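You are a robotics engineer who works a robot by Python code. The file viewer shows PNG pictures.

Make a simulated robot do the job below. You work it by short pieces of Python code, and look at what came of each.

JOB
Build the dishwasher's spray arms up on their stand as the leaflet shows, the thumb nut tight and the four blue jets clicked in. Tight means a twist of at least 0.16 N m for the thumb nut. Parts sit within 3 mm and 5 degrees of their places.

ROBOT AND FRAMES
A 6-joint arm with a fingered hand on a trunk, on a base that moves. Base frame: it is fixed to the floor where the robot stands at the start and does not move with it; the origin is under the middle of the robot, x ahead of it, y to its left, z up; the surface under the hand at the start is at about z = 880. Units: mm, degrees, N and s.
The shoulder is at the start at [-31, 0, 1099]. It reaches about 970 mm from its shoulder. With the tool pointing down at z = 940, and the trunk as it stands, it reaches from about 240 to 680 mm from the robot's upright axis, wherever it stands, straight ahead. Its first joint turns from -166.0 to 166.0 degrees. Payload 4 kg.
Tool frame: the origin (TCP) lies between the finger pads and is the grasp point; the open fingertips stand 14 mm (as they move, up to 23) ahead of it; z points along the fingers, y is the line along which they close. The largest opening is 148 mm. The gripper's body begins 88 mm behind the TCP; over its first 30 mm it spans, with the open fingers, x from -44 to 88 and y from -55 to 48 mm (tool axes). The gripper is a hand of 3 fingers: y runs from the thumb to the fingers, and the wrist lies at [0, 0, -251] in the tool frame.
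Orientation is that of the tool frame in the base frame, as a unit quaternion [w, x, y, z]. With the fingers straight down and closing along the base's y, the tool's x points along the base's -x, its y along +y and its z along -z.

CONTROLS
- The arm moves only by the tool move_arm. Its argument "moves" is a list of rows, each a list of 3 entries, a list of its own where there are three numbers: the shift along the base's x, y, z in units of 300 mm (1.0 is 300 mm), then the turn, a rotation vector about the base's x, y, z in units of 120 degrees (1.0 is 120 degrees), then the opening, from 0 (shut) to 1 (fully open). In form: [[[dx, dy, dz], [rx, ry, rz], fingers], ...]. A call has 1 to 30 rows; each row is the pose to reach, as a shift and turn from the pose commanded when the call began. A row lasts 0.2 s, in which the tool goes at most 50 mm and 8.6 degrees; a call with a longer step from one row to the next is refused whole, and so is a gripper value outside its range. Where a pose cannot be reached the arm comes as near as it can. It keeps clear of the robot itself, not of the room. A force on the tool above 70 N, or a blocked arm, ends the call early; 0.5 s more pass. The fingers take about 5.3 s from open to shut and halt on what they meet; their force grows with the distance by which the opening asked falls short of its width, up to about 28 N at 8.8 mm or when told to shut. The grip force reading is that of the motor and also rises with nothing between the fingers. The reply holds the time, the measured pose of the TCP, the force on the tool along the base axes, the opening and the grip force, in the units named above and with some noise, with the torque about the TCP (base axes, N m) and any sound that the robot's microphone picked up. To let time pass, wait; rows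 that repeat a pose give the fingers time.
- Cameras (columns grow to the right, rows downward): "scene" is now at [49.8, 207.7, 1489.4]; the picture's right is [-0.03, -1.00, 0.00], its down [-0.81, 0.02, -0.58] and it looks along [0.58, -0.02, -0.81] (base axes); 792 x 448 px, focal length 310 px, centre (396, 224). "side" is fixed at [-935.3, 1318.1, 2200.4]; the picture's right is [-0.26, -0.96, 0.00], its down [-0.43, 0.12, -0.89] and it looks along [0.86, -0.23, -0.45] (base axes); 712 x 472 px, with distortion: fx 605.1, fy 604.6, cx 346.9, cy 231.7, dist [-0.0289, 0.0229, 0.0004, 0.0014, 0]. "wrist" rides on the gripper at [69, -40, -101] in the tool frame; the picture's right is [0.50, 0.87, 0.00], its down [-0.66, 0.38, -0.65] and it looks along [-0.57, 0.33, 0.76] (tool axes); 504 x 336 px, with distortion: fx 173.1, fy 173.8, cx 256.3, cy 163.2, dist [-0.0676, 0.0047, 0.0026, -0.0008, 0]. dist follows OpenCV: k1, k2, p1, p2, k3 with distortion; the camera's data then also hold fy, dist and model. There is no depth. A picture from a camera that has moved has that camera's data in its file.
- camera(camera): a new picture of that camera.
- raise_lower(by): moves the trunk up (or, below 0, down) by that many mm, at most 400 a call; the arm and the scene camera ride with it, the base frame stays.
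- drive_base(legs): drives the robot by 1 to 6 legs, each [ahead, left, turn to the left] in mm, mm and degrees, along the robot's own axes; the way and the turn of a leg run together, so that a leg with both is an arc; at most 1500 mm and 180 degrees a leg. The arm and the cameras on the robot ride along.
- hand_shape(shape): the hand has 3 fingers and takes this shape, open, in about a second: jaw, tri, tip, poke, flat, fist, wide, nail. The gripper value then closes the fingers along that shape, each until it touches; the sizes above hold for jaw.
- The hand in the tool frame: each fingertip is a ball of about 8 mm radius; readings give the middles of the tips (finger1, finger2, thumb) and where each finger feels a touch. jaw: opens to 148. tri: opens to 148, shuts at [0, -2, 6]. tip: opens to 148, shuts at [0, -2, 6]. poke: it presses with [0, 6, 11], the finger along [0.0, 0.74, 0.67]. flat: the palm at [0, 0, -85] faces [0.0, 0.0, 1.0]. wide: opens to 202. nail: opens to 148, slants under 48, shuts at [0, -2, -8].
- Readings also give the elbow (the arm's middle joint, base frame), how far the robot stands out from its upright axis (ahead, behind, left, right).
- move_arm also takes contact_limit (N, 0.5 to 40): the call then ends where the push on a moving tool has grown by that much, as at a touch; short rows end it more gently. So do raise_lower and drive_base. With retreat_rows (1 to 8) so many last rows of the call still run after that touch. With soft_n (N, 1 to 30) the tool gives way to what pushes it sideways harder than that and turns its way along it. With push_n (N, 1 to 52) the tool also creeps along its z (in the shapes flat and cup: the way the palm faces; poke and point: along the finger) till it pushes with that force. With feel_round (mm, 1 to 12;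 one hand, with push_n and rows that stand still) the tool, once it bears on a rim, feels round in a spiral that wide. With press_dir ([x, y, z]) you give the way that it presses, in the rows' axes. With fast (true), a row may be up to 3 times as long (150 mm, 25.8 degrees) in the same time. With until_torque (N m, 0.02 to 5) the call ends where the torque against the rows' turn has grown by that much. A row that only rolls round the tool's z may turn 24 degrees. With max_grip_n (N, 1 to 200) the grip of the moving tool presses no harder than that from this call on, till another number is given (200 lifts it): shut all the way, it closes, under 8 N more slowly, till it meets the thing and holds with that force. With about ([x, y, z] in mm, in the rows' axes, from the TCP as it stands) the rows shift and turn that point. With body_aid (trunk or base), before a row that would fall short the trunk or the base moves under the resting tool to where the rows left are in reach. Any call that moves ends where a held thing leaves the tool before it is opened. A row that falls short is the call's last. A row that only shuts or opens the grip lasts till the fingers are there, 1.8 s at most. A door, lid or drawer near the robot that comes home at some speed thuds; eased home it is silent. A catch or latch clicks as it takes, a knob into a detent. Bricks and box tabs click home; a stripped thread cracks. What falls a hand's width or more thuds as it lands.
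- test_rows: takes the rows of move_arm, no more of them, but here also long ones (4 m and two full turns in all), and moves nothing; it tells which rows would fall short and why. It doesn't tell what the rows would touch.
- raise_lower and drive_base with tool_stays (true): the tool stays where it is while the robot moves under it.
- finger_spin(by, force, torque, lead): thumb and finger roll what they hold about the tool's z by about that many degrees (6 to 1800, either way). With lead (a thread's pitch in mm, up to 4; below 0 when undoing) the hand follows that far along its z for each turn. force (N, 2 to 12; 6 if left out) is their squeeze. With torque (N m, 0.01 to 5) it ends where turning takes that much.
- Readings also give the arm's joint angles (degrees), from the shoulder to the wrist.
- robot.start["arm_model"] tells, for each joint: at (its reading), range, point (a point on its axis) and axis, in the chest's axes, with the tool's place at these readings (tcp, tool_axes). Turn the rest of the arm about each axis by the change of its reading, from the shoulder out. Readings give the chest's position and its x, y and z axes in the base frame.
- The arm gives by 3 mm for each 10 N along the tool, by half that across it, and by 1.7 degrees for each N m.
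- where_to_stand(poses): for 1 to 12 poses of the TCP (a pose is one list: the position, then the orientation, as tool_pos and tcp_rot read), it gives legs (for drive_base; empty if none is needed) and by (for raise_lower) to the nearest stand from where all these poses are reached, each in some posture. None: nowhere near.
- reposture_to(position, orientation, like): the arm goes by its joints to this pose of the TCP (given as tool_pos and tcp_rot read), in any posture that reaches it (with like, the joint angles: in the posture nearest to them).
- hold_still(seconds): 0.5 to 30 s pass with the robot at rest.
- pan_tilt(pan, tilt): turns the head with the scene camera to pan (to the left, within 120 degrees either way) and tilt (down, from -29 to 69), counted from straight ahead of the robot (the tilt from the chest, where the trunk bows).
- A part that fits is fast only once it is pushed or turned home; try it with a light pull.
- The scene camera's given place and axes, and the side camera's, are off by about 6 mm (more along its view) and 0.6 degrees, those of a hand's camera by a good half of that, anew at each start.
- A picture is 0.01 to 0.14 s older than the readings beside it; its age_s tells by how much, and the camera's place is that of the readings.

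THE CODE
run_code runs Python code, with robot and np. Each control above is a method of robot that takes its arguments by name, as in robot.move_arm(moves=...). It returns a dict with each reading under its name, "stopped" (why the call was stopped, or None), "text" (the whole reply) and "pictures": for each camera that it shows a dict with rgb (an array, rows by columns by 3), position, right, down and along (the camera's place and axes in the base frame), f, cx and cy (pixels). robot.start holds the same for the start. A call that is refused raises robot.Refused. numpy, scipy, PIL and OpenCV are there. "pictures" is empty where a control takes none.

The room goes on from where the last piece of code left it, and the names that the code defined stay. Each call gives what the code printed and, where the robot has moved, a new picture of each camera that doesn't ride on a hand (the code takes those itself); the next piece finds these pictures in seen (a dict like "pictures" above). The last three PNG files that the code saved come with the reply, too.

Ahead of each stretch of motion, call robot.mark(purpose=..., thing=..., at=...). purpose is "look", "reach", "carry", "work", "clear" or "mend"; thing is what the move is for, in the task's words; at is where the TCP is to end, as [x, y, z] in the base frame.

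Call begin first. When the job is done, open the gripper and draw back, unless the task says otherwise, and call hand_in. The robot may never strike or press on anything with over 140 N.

Request:
begin()

```text
The code runs in /workdir/runs/start0.
time: 0.0
tool_pos: [356.2, 244.6, 1287.3]
tcp_rot: [0.002, 0.001, 1.0, 0.0]
ft_force: [0.3, -0.6, 0.5]
torque: [0.0, 0.02, -0.01]
finger_gap: 147.9
finger_force: 0.0
shape: jaw
fingertips: [[71.3, 40.2, 5.7], [-70.7, 40.6, 6.6], [-0.1, -82.8, 5.8]]
joint angles: [-38.0, 5.4, 0.0, 69.8, -5.5, 97.7, -53.1]
elbow: [85.7, 44.0, 1453.4]
trunk travel left (down, up): [-251.0, 66.0]
robot x, y, heading: [2.8, -0.9, 0.1]
stands out: [438.0, 292.0, 337.0, 260.0]
chest position: [-59.8, 0.5, 1103.8]
chest axes: [[0.9882, 0.0, -0.1535], [0.0, 1.0, 0.0], [0.1535, 0.0, 0.9882]]
head pan, tilt: [-1.7, 54.4]
at 0 s; pictures: scene, side
```

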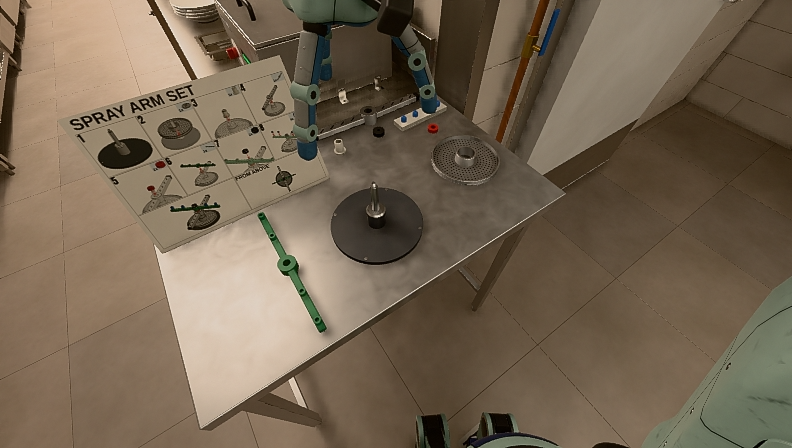

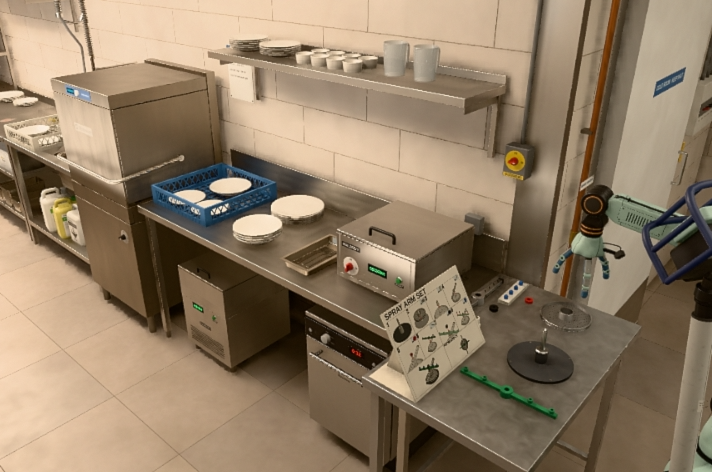

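```python
from PIL import Image
import cv2, os
print(robot.start.keys())
print(robot.start['arm_model'])
pics={}
for c in ['scene','side','wrist']:
    r=robot.camera(camera=c)
    p=r['pictures'][c]; pics[c]=p
    print(c,{k:v for k,v in p.items() if k!='rgb'})
def crop(p,box,s,name):
    im=Image.fromarray(p['rgb'] if isinstance(p,dict) else p).crop(box)
    im=im.resize((im.width*s,im.height*s),Image.BICUBIC); im.save(name)
crop(pics['scene'],(50,45,340,260),5,'a.png')
crop(pics['scene'],(300,80,520,280),6,'b.png')
crop(pics['wrist'],(0,0,504,336),3,'c.png')
```

```text
dict_keys(['stopped', 'text', 'time', 'tool_pos', 'tcp_rot', 'ft_force', 'torque', 'finger_gap', 'finger_force', 'shape', 'fingertips', 'joint angles', 'elbow', 'trunk travel left (down, up)', 'robot x, y, heading', 'stands out', 'chest position', 'chest axes', 'head pan, tilt', 'pictures', 'arm_model'])
{'at': [-38.0, 5.43, 0.0, 69.79, -5.51, 97.72, -53.06], 'range': [[-164.0, 164.0], [-84.0, 118.0], [0.0, 0.0], [2.0, 147.0], [-164.0, 164.0], [-115.0, 115.0], [-172.0, 172.0]], 'point': [[30.0, 0.0, -167.5], [30.0, 0.0, 0.0], [38.4, 6.5, 111.8], [87.8, 45.1, 369.1], [164.4, 105.0, 434.1], [343.4, 244.9, 494.0], [354.3, 244.9, 424.9]], 'axis': [[0.0, 0.0, -1.0], [-0.6156, 0.788, 0.0], [0.0, 0.0, 0.0], [-0.6156, 0.788, 0.0], [0.762, 0.5953, 0.255], [-0.5935, 0.7995, -0.0928], [0.1544, 0.0, -0.988]], 'slides': [False, False, False, False, False, False, False], 'tcp': [382.2, 244.9, 246.4], 'tool_axes': [[-0.988, 0.0003, -0.1544], [0.0003, 1.0, 0.0], [0.1544, 0.0, -0.988]]}
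scene {'position': array([  49.8,  207.7, 1489.4]), 'right': array([-0.0294, -0.9996,  0.    ]), 'down': array([-0.8127,  0.0239, -0.5822]), 'along': array([ 0.582 , -0.0171, -0.813 ]), 'f': 310.4, 'cx': 396.0, 'cy': 224.0, 'age_s': 0.042}
side {'position': array([-935.3, 1318.1, 2200.4]), 'right': array([-0.2631, -0.9648,  0.    ]), 'down': array([-0.435 ,  0.1186, -0.8926]), 'along': array([ 0.8611, -0.2349, -0.4509]), 'f': 605.1, 'cx': 346.9, 'cy': 231.7, 'fy': 604.6, 'dist': array([-0.0289,  0.0229,  0.0004,  0.0014,  0.    ]), 'model': 'radial', 'age_s': 0.037}
wrist {'position': array([ 286.2,  205.6, 1390.9]), 'right': array([-4.992e-01,  8.665e-01, -1.000e-04]), 'down': array([0.6544, 0.3771, 0.6555]), 'along': array([ 0.568 ,  0.3271, -0.7553]), 'f': 173.1, 'cx': 256.3, 'cy': 163.2, 'fy': 173.8, 'dist': array([-0.0676,  0.0047,  0.0026, -0.0008,  0.    ]), 'model': 'radial', 'age_s': 0.05}
at 0 s; pictures: a.png, b.png, c.png
```

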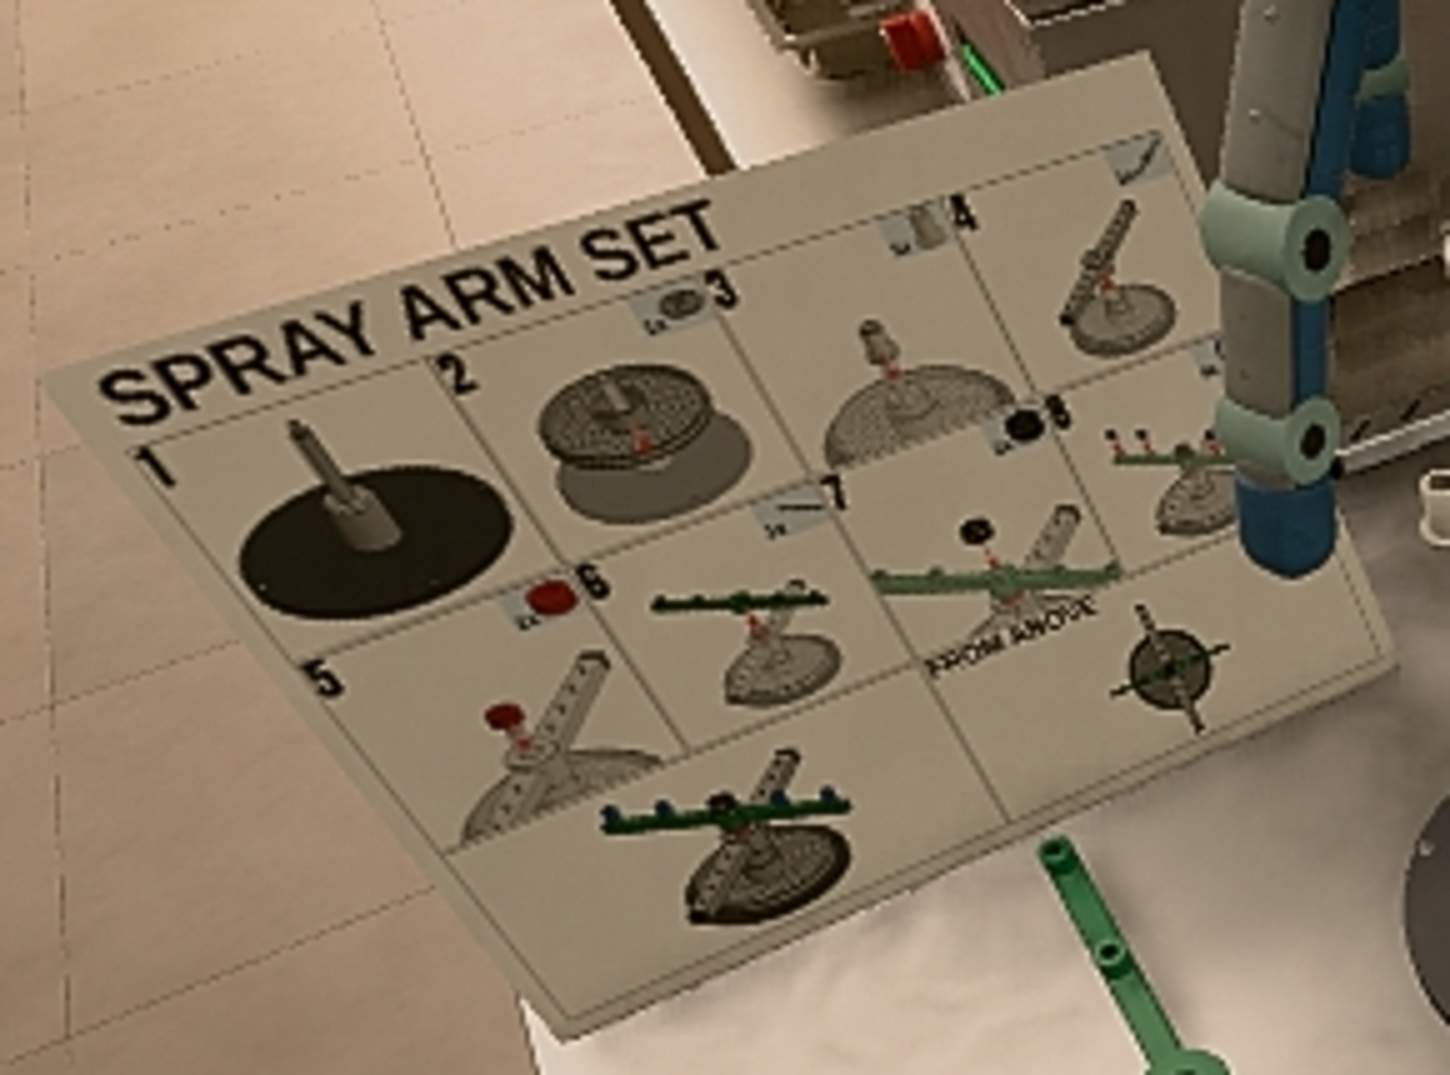

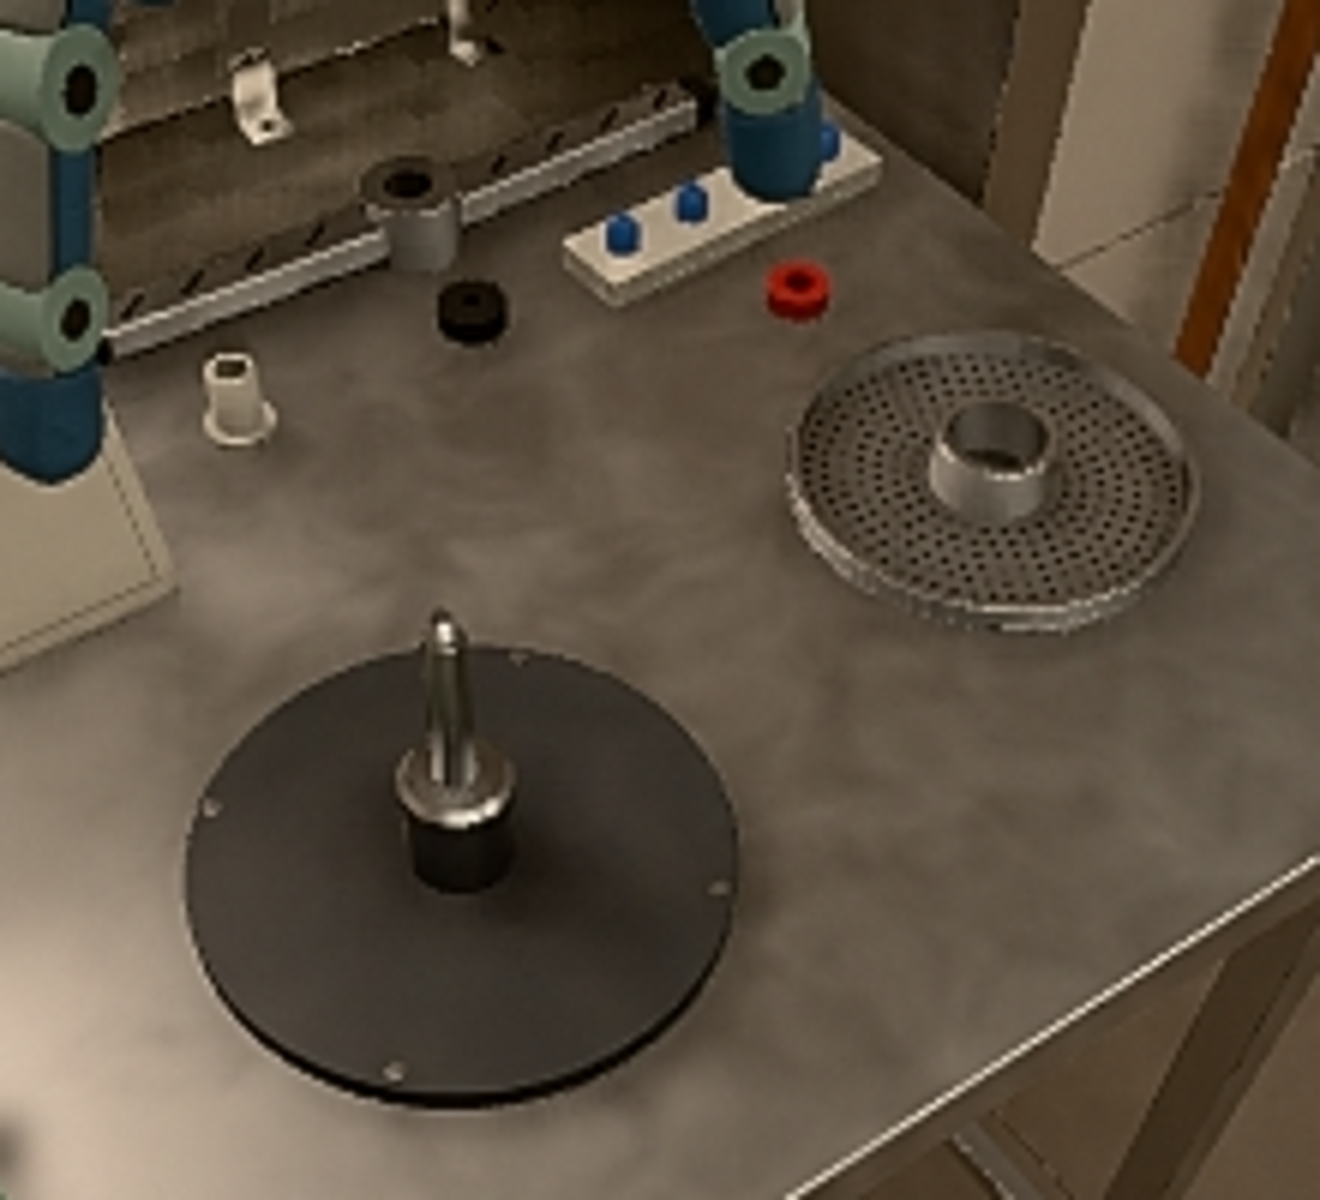

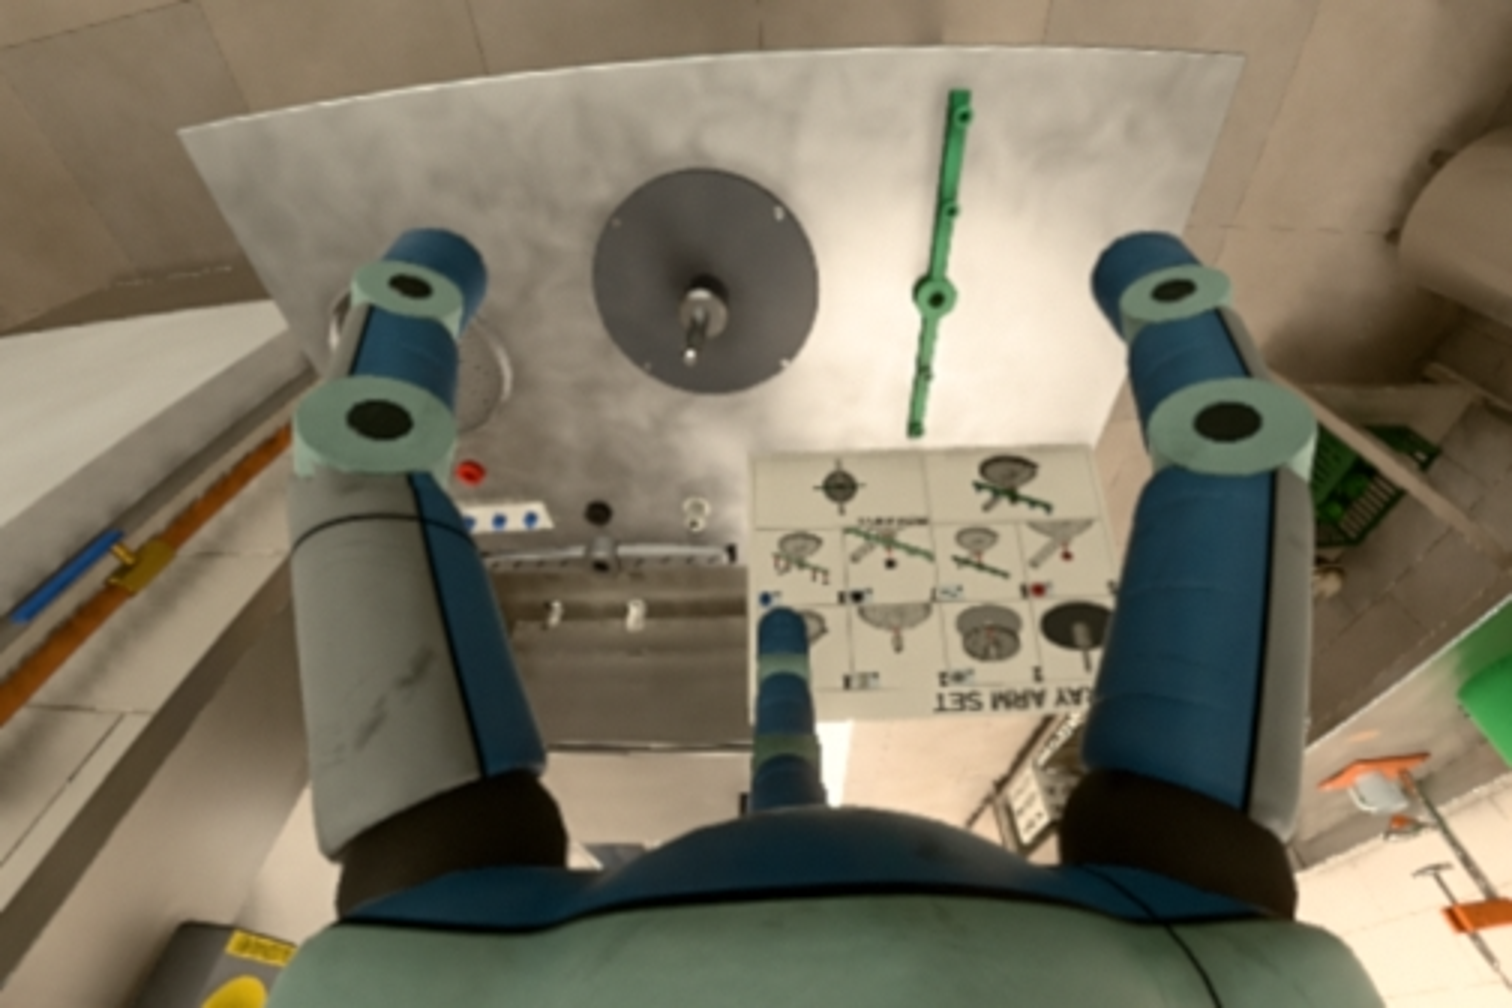

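```python
from scipy.spatial.transform import Rotation as Rot
def avg(c,n=6):
    acc=None
    for i in range(n):
        p=robot.camera(camera=c)['pictures'][c]
        a=p['rgb'].astype(float)
        acc=a if acc is None else acc+a
    p=dict(p); p['rgb']=np.clip(acc/n+.5,0,255).astype(np.uint8); return p
def Kof(p):
    return np.array([[p['f'],0,p['cx']],[0,p.get('fy',p['f']),p['cy']],[0,0,1.]]), np.array(p.get('dist',np.zeros(5)),float)
def Rof(p): return np.array([p['right'],p['down'],p['along']],float)
def ray(p,uv):
    K,d=Kof(p)
    n=cv2.undistortPointsIter(np.array([[uv]],float),K,d,None,None,(cv2.TERM_CRITERIA_COUNT,50,1e-9))[0,0]
    v=Rof(p).T@np.array([n[0],n[1],1]); return np.array(p['position'],float),v/np.linalg.norm(v)
def onz(p,uv,z):
    o,v=ray(p,uv); return o+v*(z-o[2])/v[2]
def proj(p,X):
    K,d=Kof(p); X=np.atleast_2d(np.array(X,float))
    Xc=(X-p['position'])@Rof(p).T
    return cv2.projectPoints(Xc,np.zeros(3),np.zeros(3),K,d)[0][:,0]
def tri(obs):
    A=np.zeros((3,3));b=np.zeros(3);rs=[ray(p,uv) for p,uv in obs]
    for o,v in rs:
        M=np.eye(3)-np.outer(v,v);A+=M;b+=M@o
    X=np.linalg.solve(A,b)
    return X,[float(np.linalg.norm(np.cross(X-o,v))) for o,v in rs]
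np.set_printoptions(precision=2,suppress=True)
S0=avg('scene',8);D0=avg('side',8);W0=avg('wrist',8)
crop(D0,(360,250,650,440),5,'a.png')
crop(D0,(460,265,610,395),9,'b.png')
crop(S0,(190,55,335,235),8,'c.png')
```

```text
at 0 s; pictures: a.png, b.png, c.png
```

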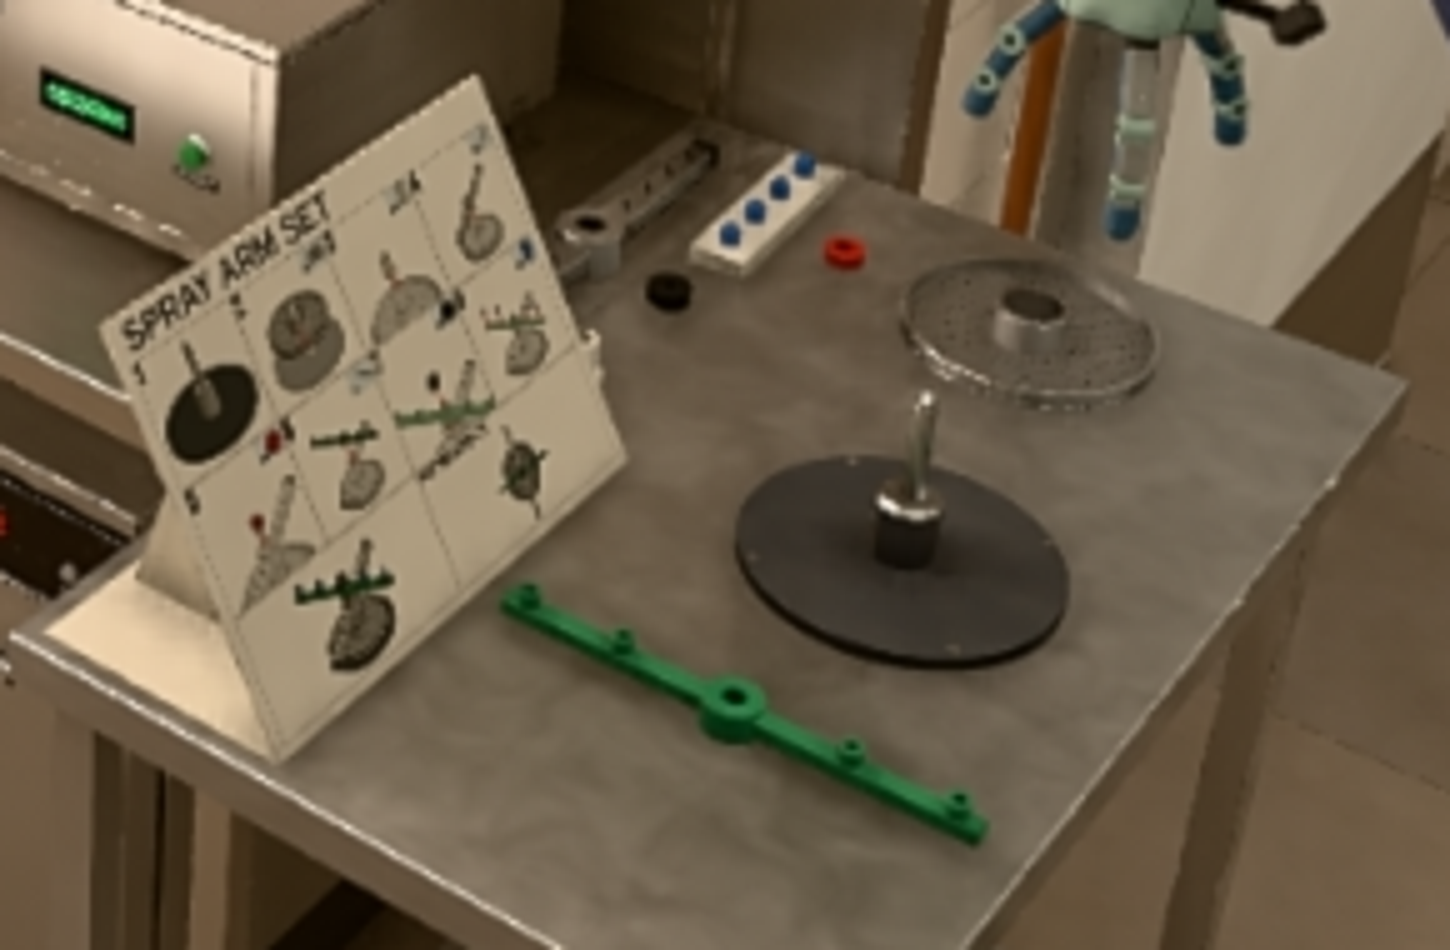

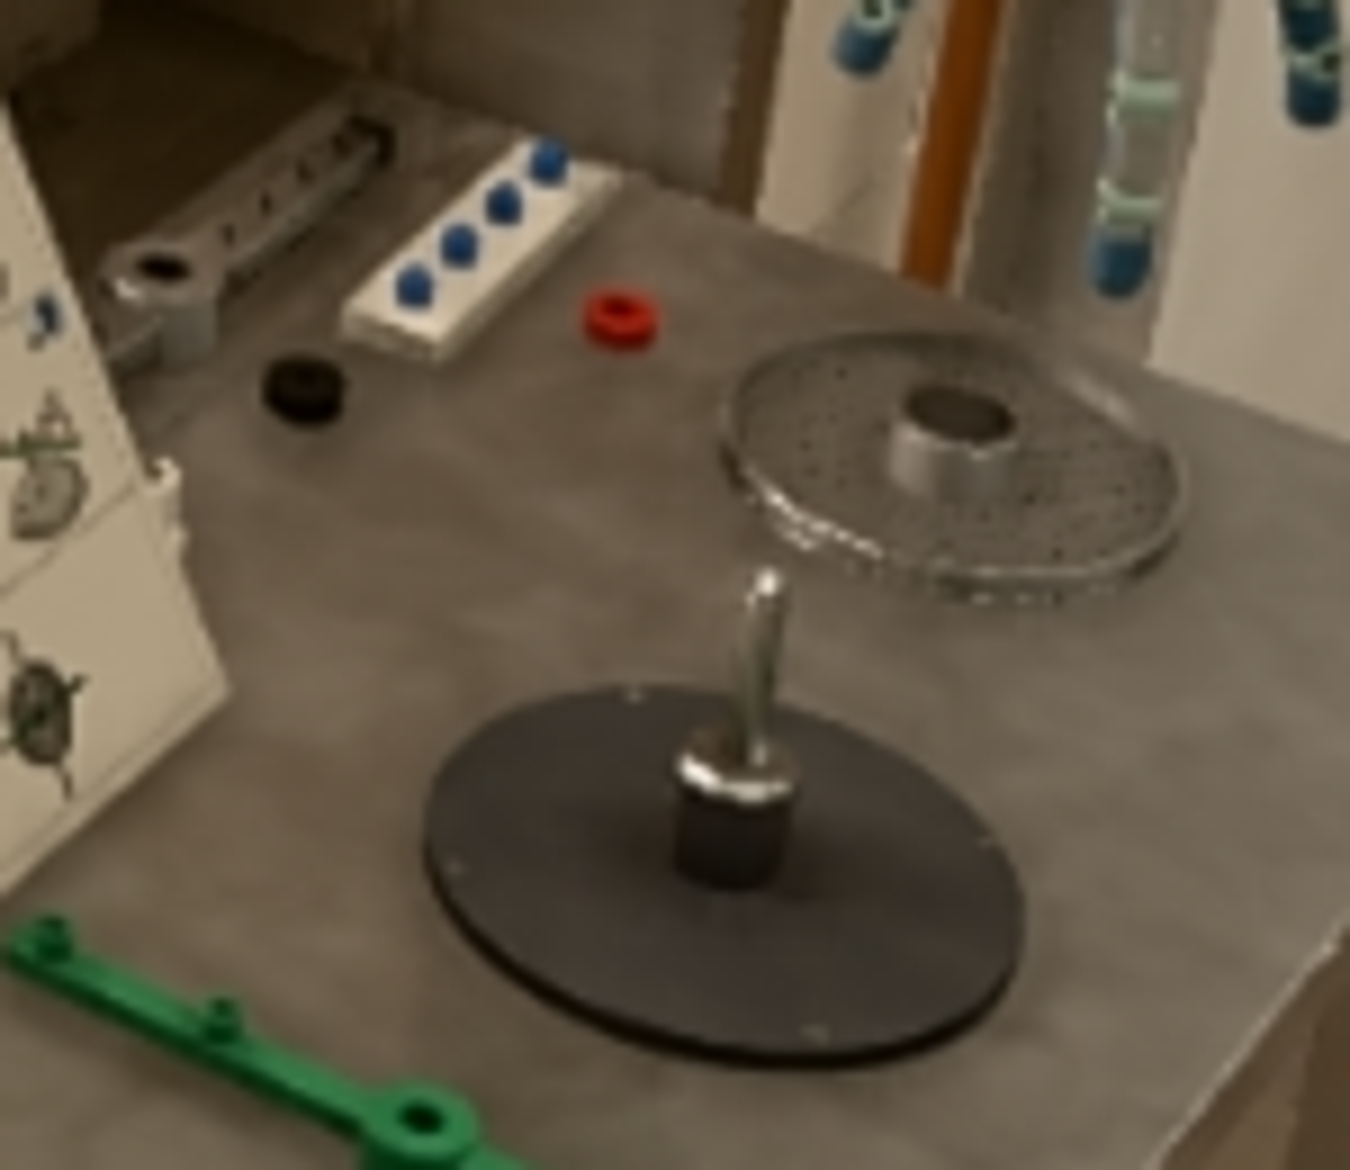

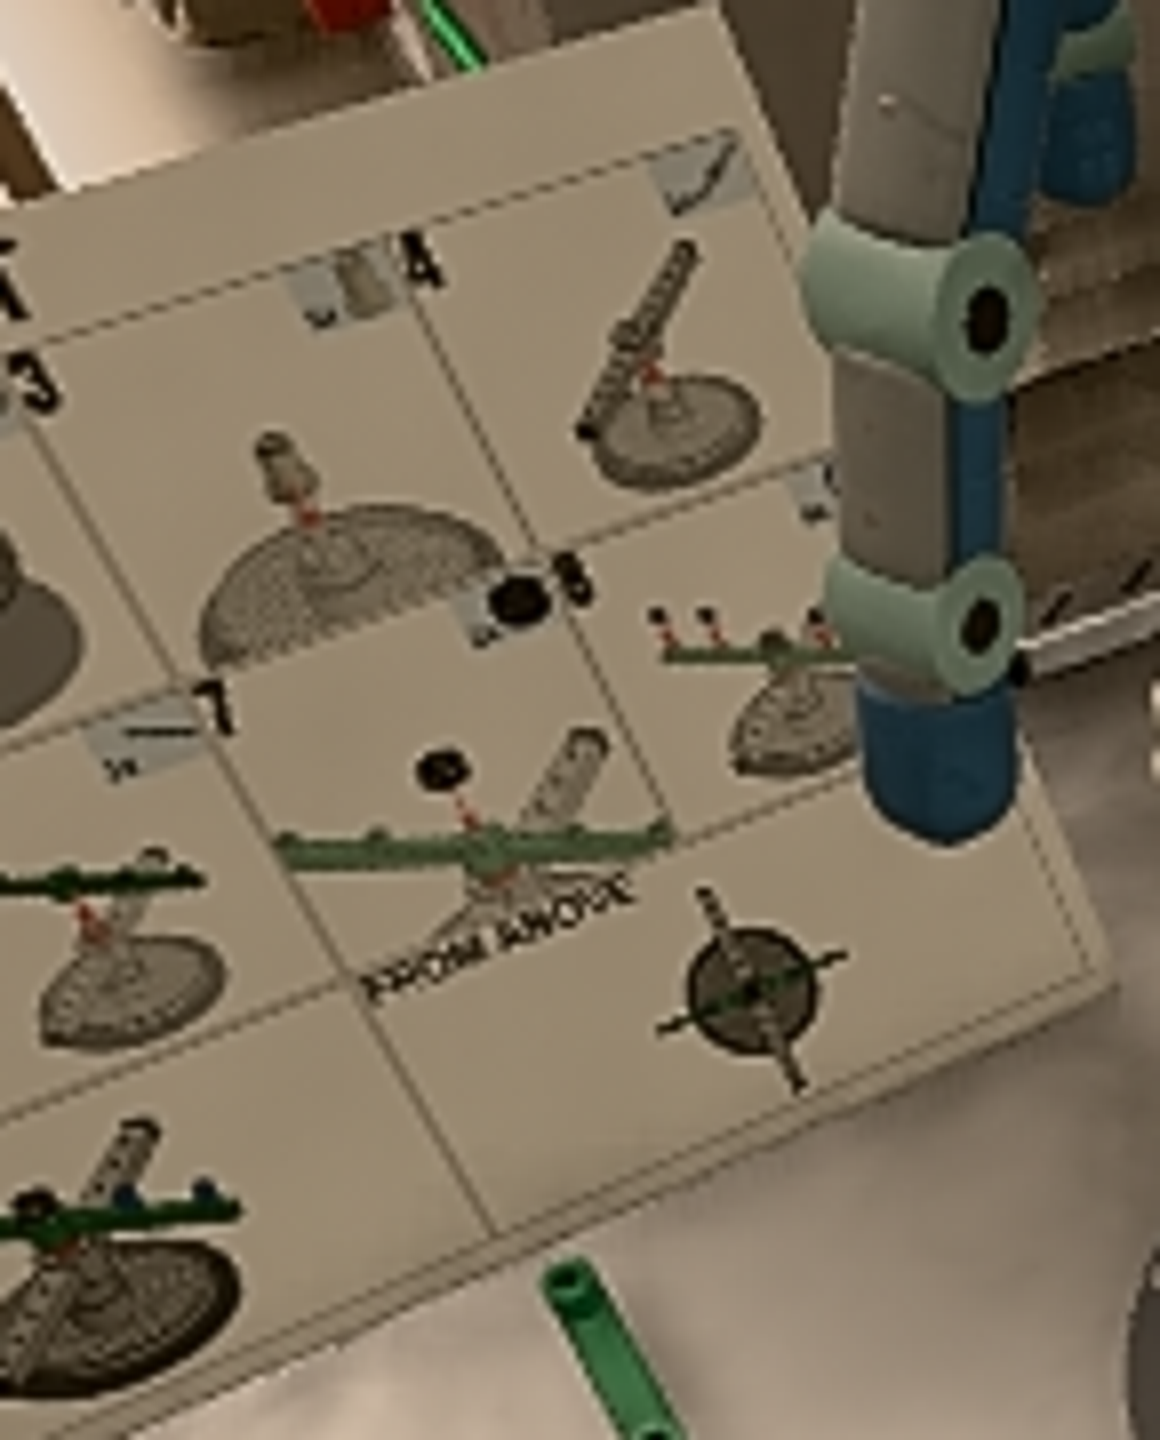

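```python
s=lambda x,y:(300+x/6,80+y/6)
d=lambda x,y:(460+x/9,265+y/9)
d5=lambda x,y:(360+x/5,250+y/5)
w=lambda x,y:(x/3,y/3)
P={'A':(s(210,805),d(455,867),w(785,363)),'B':(s(519,657),d(635,695),w(647,367)),'C':(s(718,887),d(988,843),w(617,222)),'D':(s(394,1071),d(815,1031),w(779,212)),
'tip':(s(443,618),d(768,575),w(690,357)),'red':(s(799,280),d(620,305),w(469,474)),'nut':(s(472,300),d(305,378),w(598,515)),
'steel':(s(408,184),d(163,267),w(600,563)),'str':(s(995,438),d(958,413),None),'bush':(s(231,367),d(160,468),w(694,523)),
'j1':(s(622,232),d(414,286),w(530,519)),'j2':(s(691,201),d(459,245),w(499,520)),'j4':(s(826,140),d(549,162),None),
'ghub':((287.5,263.5),d5(733,695),w(936,298))}
for k,v in P.items():
    obs=[(p,uv) for p,uv in zip([S0,D0,W0],v) if uv is not None]
    X,e=tri(obs);print(k,X,np.round(e,1))
crop(S0,(240,200,350,345),9,'a.png')
crop(W0,(130,10,340,200),7,'b.png')
crop(S0,(310,85,455,165),10,'c.png')
```

```text
A [507.72 347.25 879.92] [10.8  8.3  5.2]
B [590.86 220.1  873.3 ] [10.5  7.3  4.8]
C [464.5  141.46 876.8 ] [9.3 4.8 4.9]
D [383.13 267.53 880.2 ] [9.  4.6 5. ]
tip [ 488.53  243.88 1007.39] [10.7  6.7  4.6]
red [857.35  69.7  866.23] [10.2  8.5  3.1]
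nut [828.43 242.31 878.69] [11.6 10.3  4.7]
steel [902.67 274.49 895.55] [11.4 10.5  3.4]
str [726.2  -14.58 876.43] [6.7 6.7]
bush [748.32 354.1  906.05] [10.6 10.6  5. ]
j1 [879.2  162.69 881.44] [10.7 10.9  3.6]
j2 [906.68 124.59 879.59] [11.1 10.7  3.3]
j4 [967.86  42.64 874.05] [10.8 10.8]
ghub [369.67 436.31 891.74] [9.2 5.  5.6]
at 0 s; pictures: a.png, b.png, c.png
```

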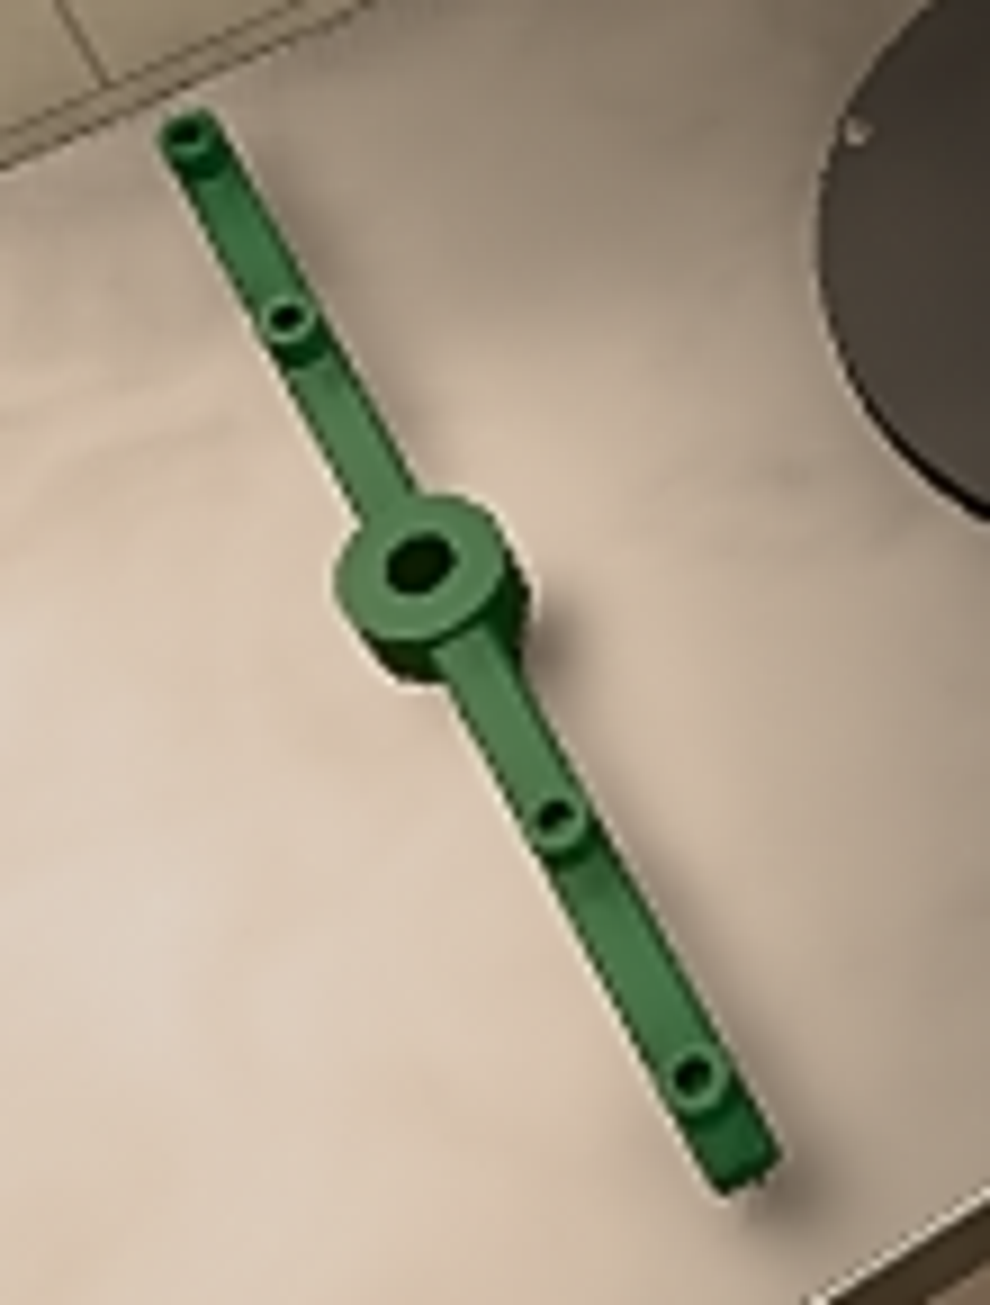

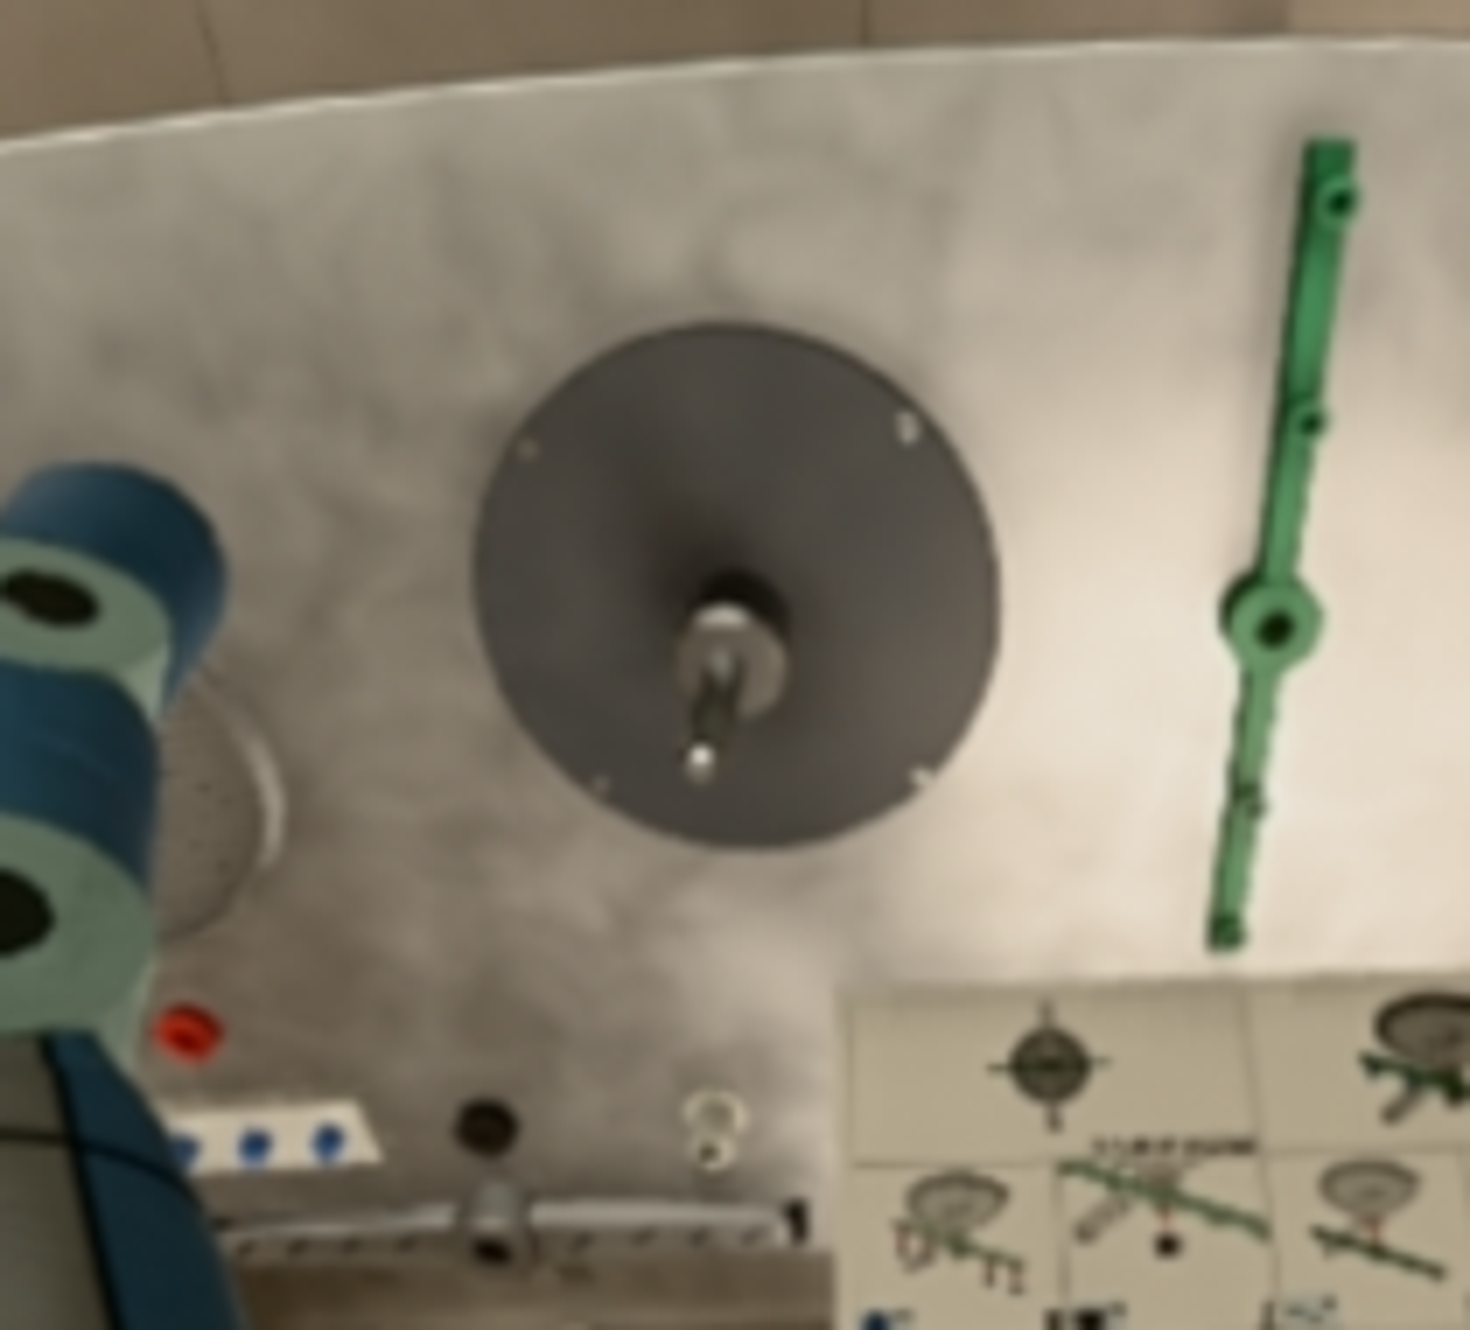

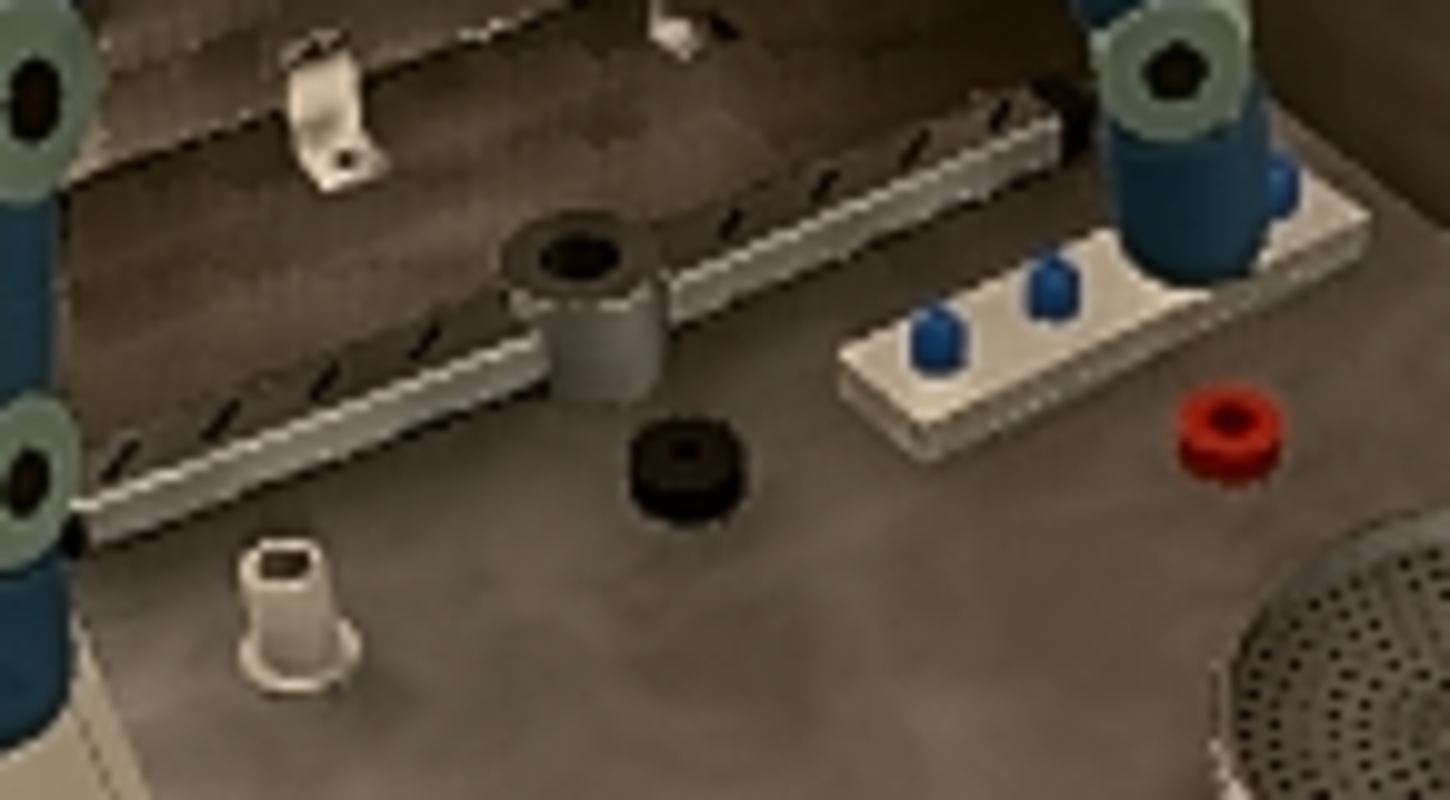

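```python
from PIL import ImageDraw
def q2R(q): return Rot.from_quat([q[1],q[2],q[3],q[0]]).as_matrix()
def R2q(R):
    q=Rot.from_matrix(R).as_quat(); return [float(q[3]),float(q[0]),float(q[1]),float(q[2])]
def circ(c,r,R=np.eye(3),n=48):
    t=np.linspace(0,2*np.pi,n+1); return np.array(c,float)+(np.c_[r*np.cos(t),r*np.sin(t),0*t])@R.T
def ball(p,c,r):
    v=np.array(c)-p['position'];v/=np.linalg.norm(v);a=np.cross(v,[0.3,0.2,1]);a/=np.linalg.norm(a);b=np.cross(v,a)
    return circ(c,r,np.c_[a,b,v])
def show(p,box,s,name,curves=(),pts=(),gamma=1.0,ticks=10):
    a=p['rgb']
    if gamma!=1: a=(255*(a/255.)**gamma).astype(np.uint8)
    box=tuple(int(b) for b in box)
    im=Image.fromarray(a).crop(box); im=im.resize((im.width*s,im.height*s),Image.BICUBIC)
    dr=ImageDraw.Draw(im)
    f=lambda uv:((uv[0]-box[0])*s,(uv[1]-box[1])*s)
    for c in curves:
        dr.line([f(u) for u in proj(p,c)],fill=(255,0,255),width=1)
    for X in pts:
        x,y=f(proj(p,X)[0]);dr.line([x-6,y,x+6,y],fill=(255,255,0));dr.line([x,y-6,x,y+6],fill=(255,255,0))
    if name: im.save(name)
    return im
st=robot.start
T0=np.array(st['tool_pos']);R0=q2R(st['tcp_rot']);tips0=T0+np.array(st['fingertips'])@R0.T
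show(S0,(270,20,470,180),7,'a.png',[ball(S0,t,8) for t in tips0],tips0)
show(D0,(535,230,655,345),10,'b.png',[ball(D0,t,8) for t in tips0],tips0)
show(W0,(40,0,440,260),4,'c.png',[ball(W0,t,8) for t in tips0],list(tips0)+[T0])
for uv in [(200,428),(565,193),(443,100),(155,245)]: print(onz(S0,uv,880))
print((W0['position']-T0)@R0, Rof(W0)@R0)
r=robot.camera(camera='wrist');print(r['text'])
```

```text
[ 83.67 528.7  880.  ]
[ 572.26 -247.4   880.  ]
[997.06  20.81 880.  ]
[442.9  751.49 880.  ]
[  69.51  -39.14 -103.88] [[ 0.5   0.87 -0.  ]
 [-0.66  0.38 -0.65]
 [-0.56  0.33  0.76]]
taken
at 0 s; pictures: a.png, b.png, c.png
```

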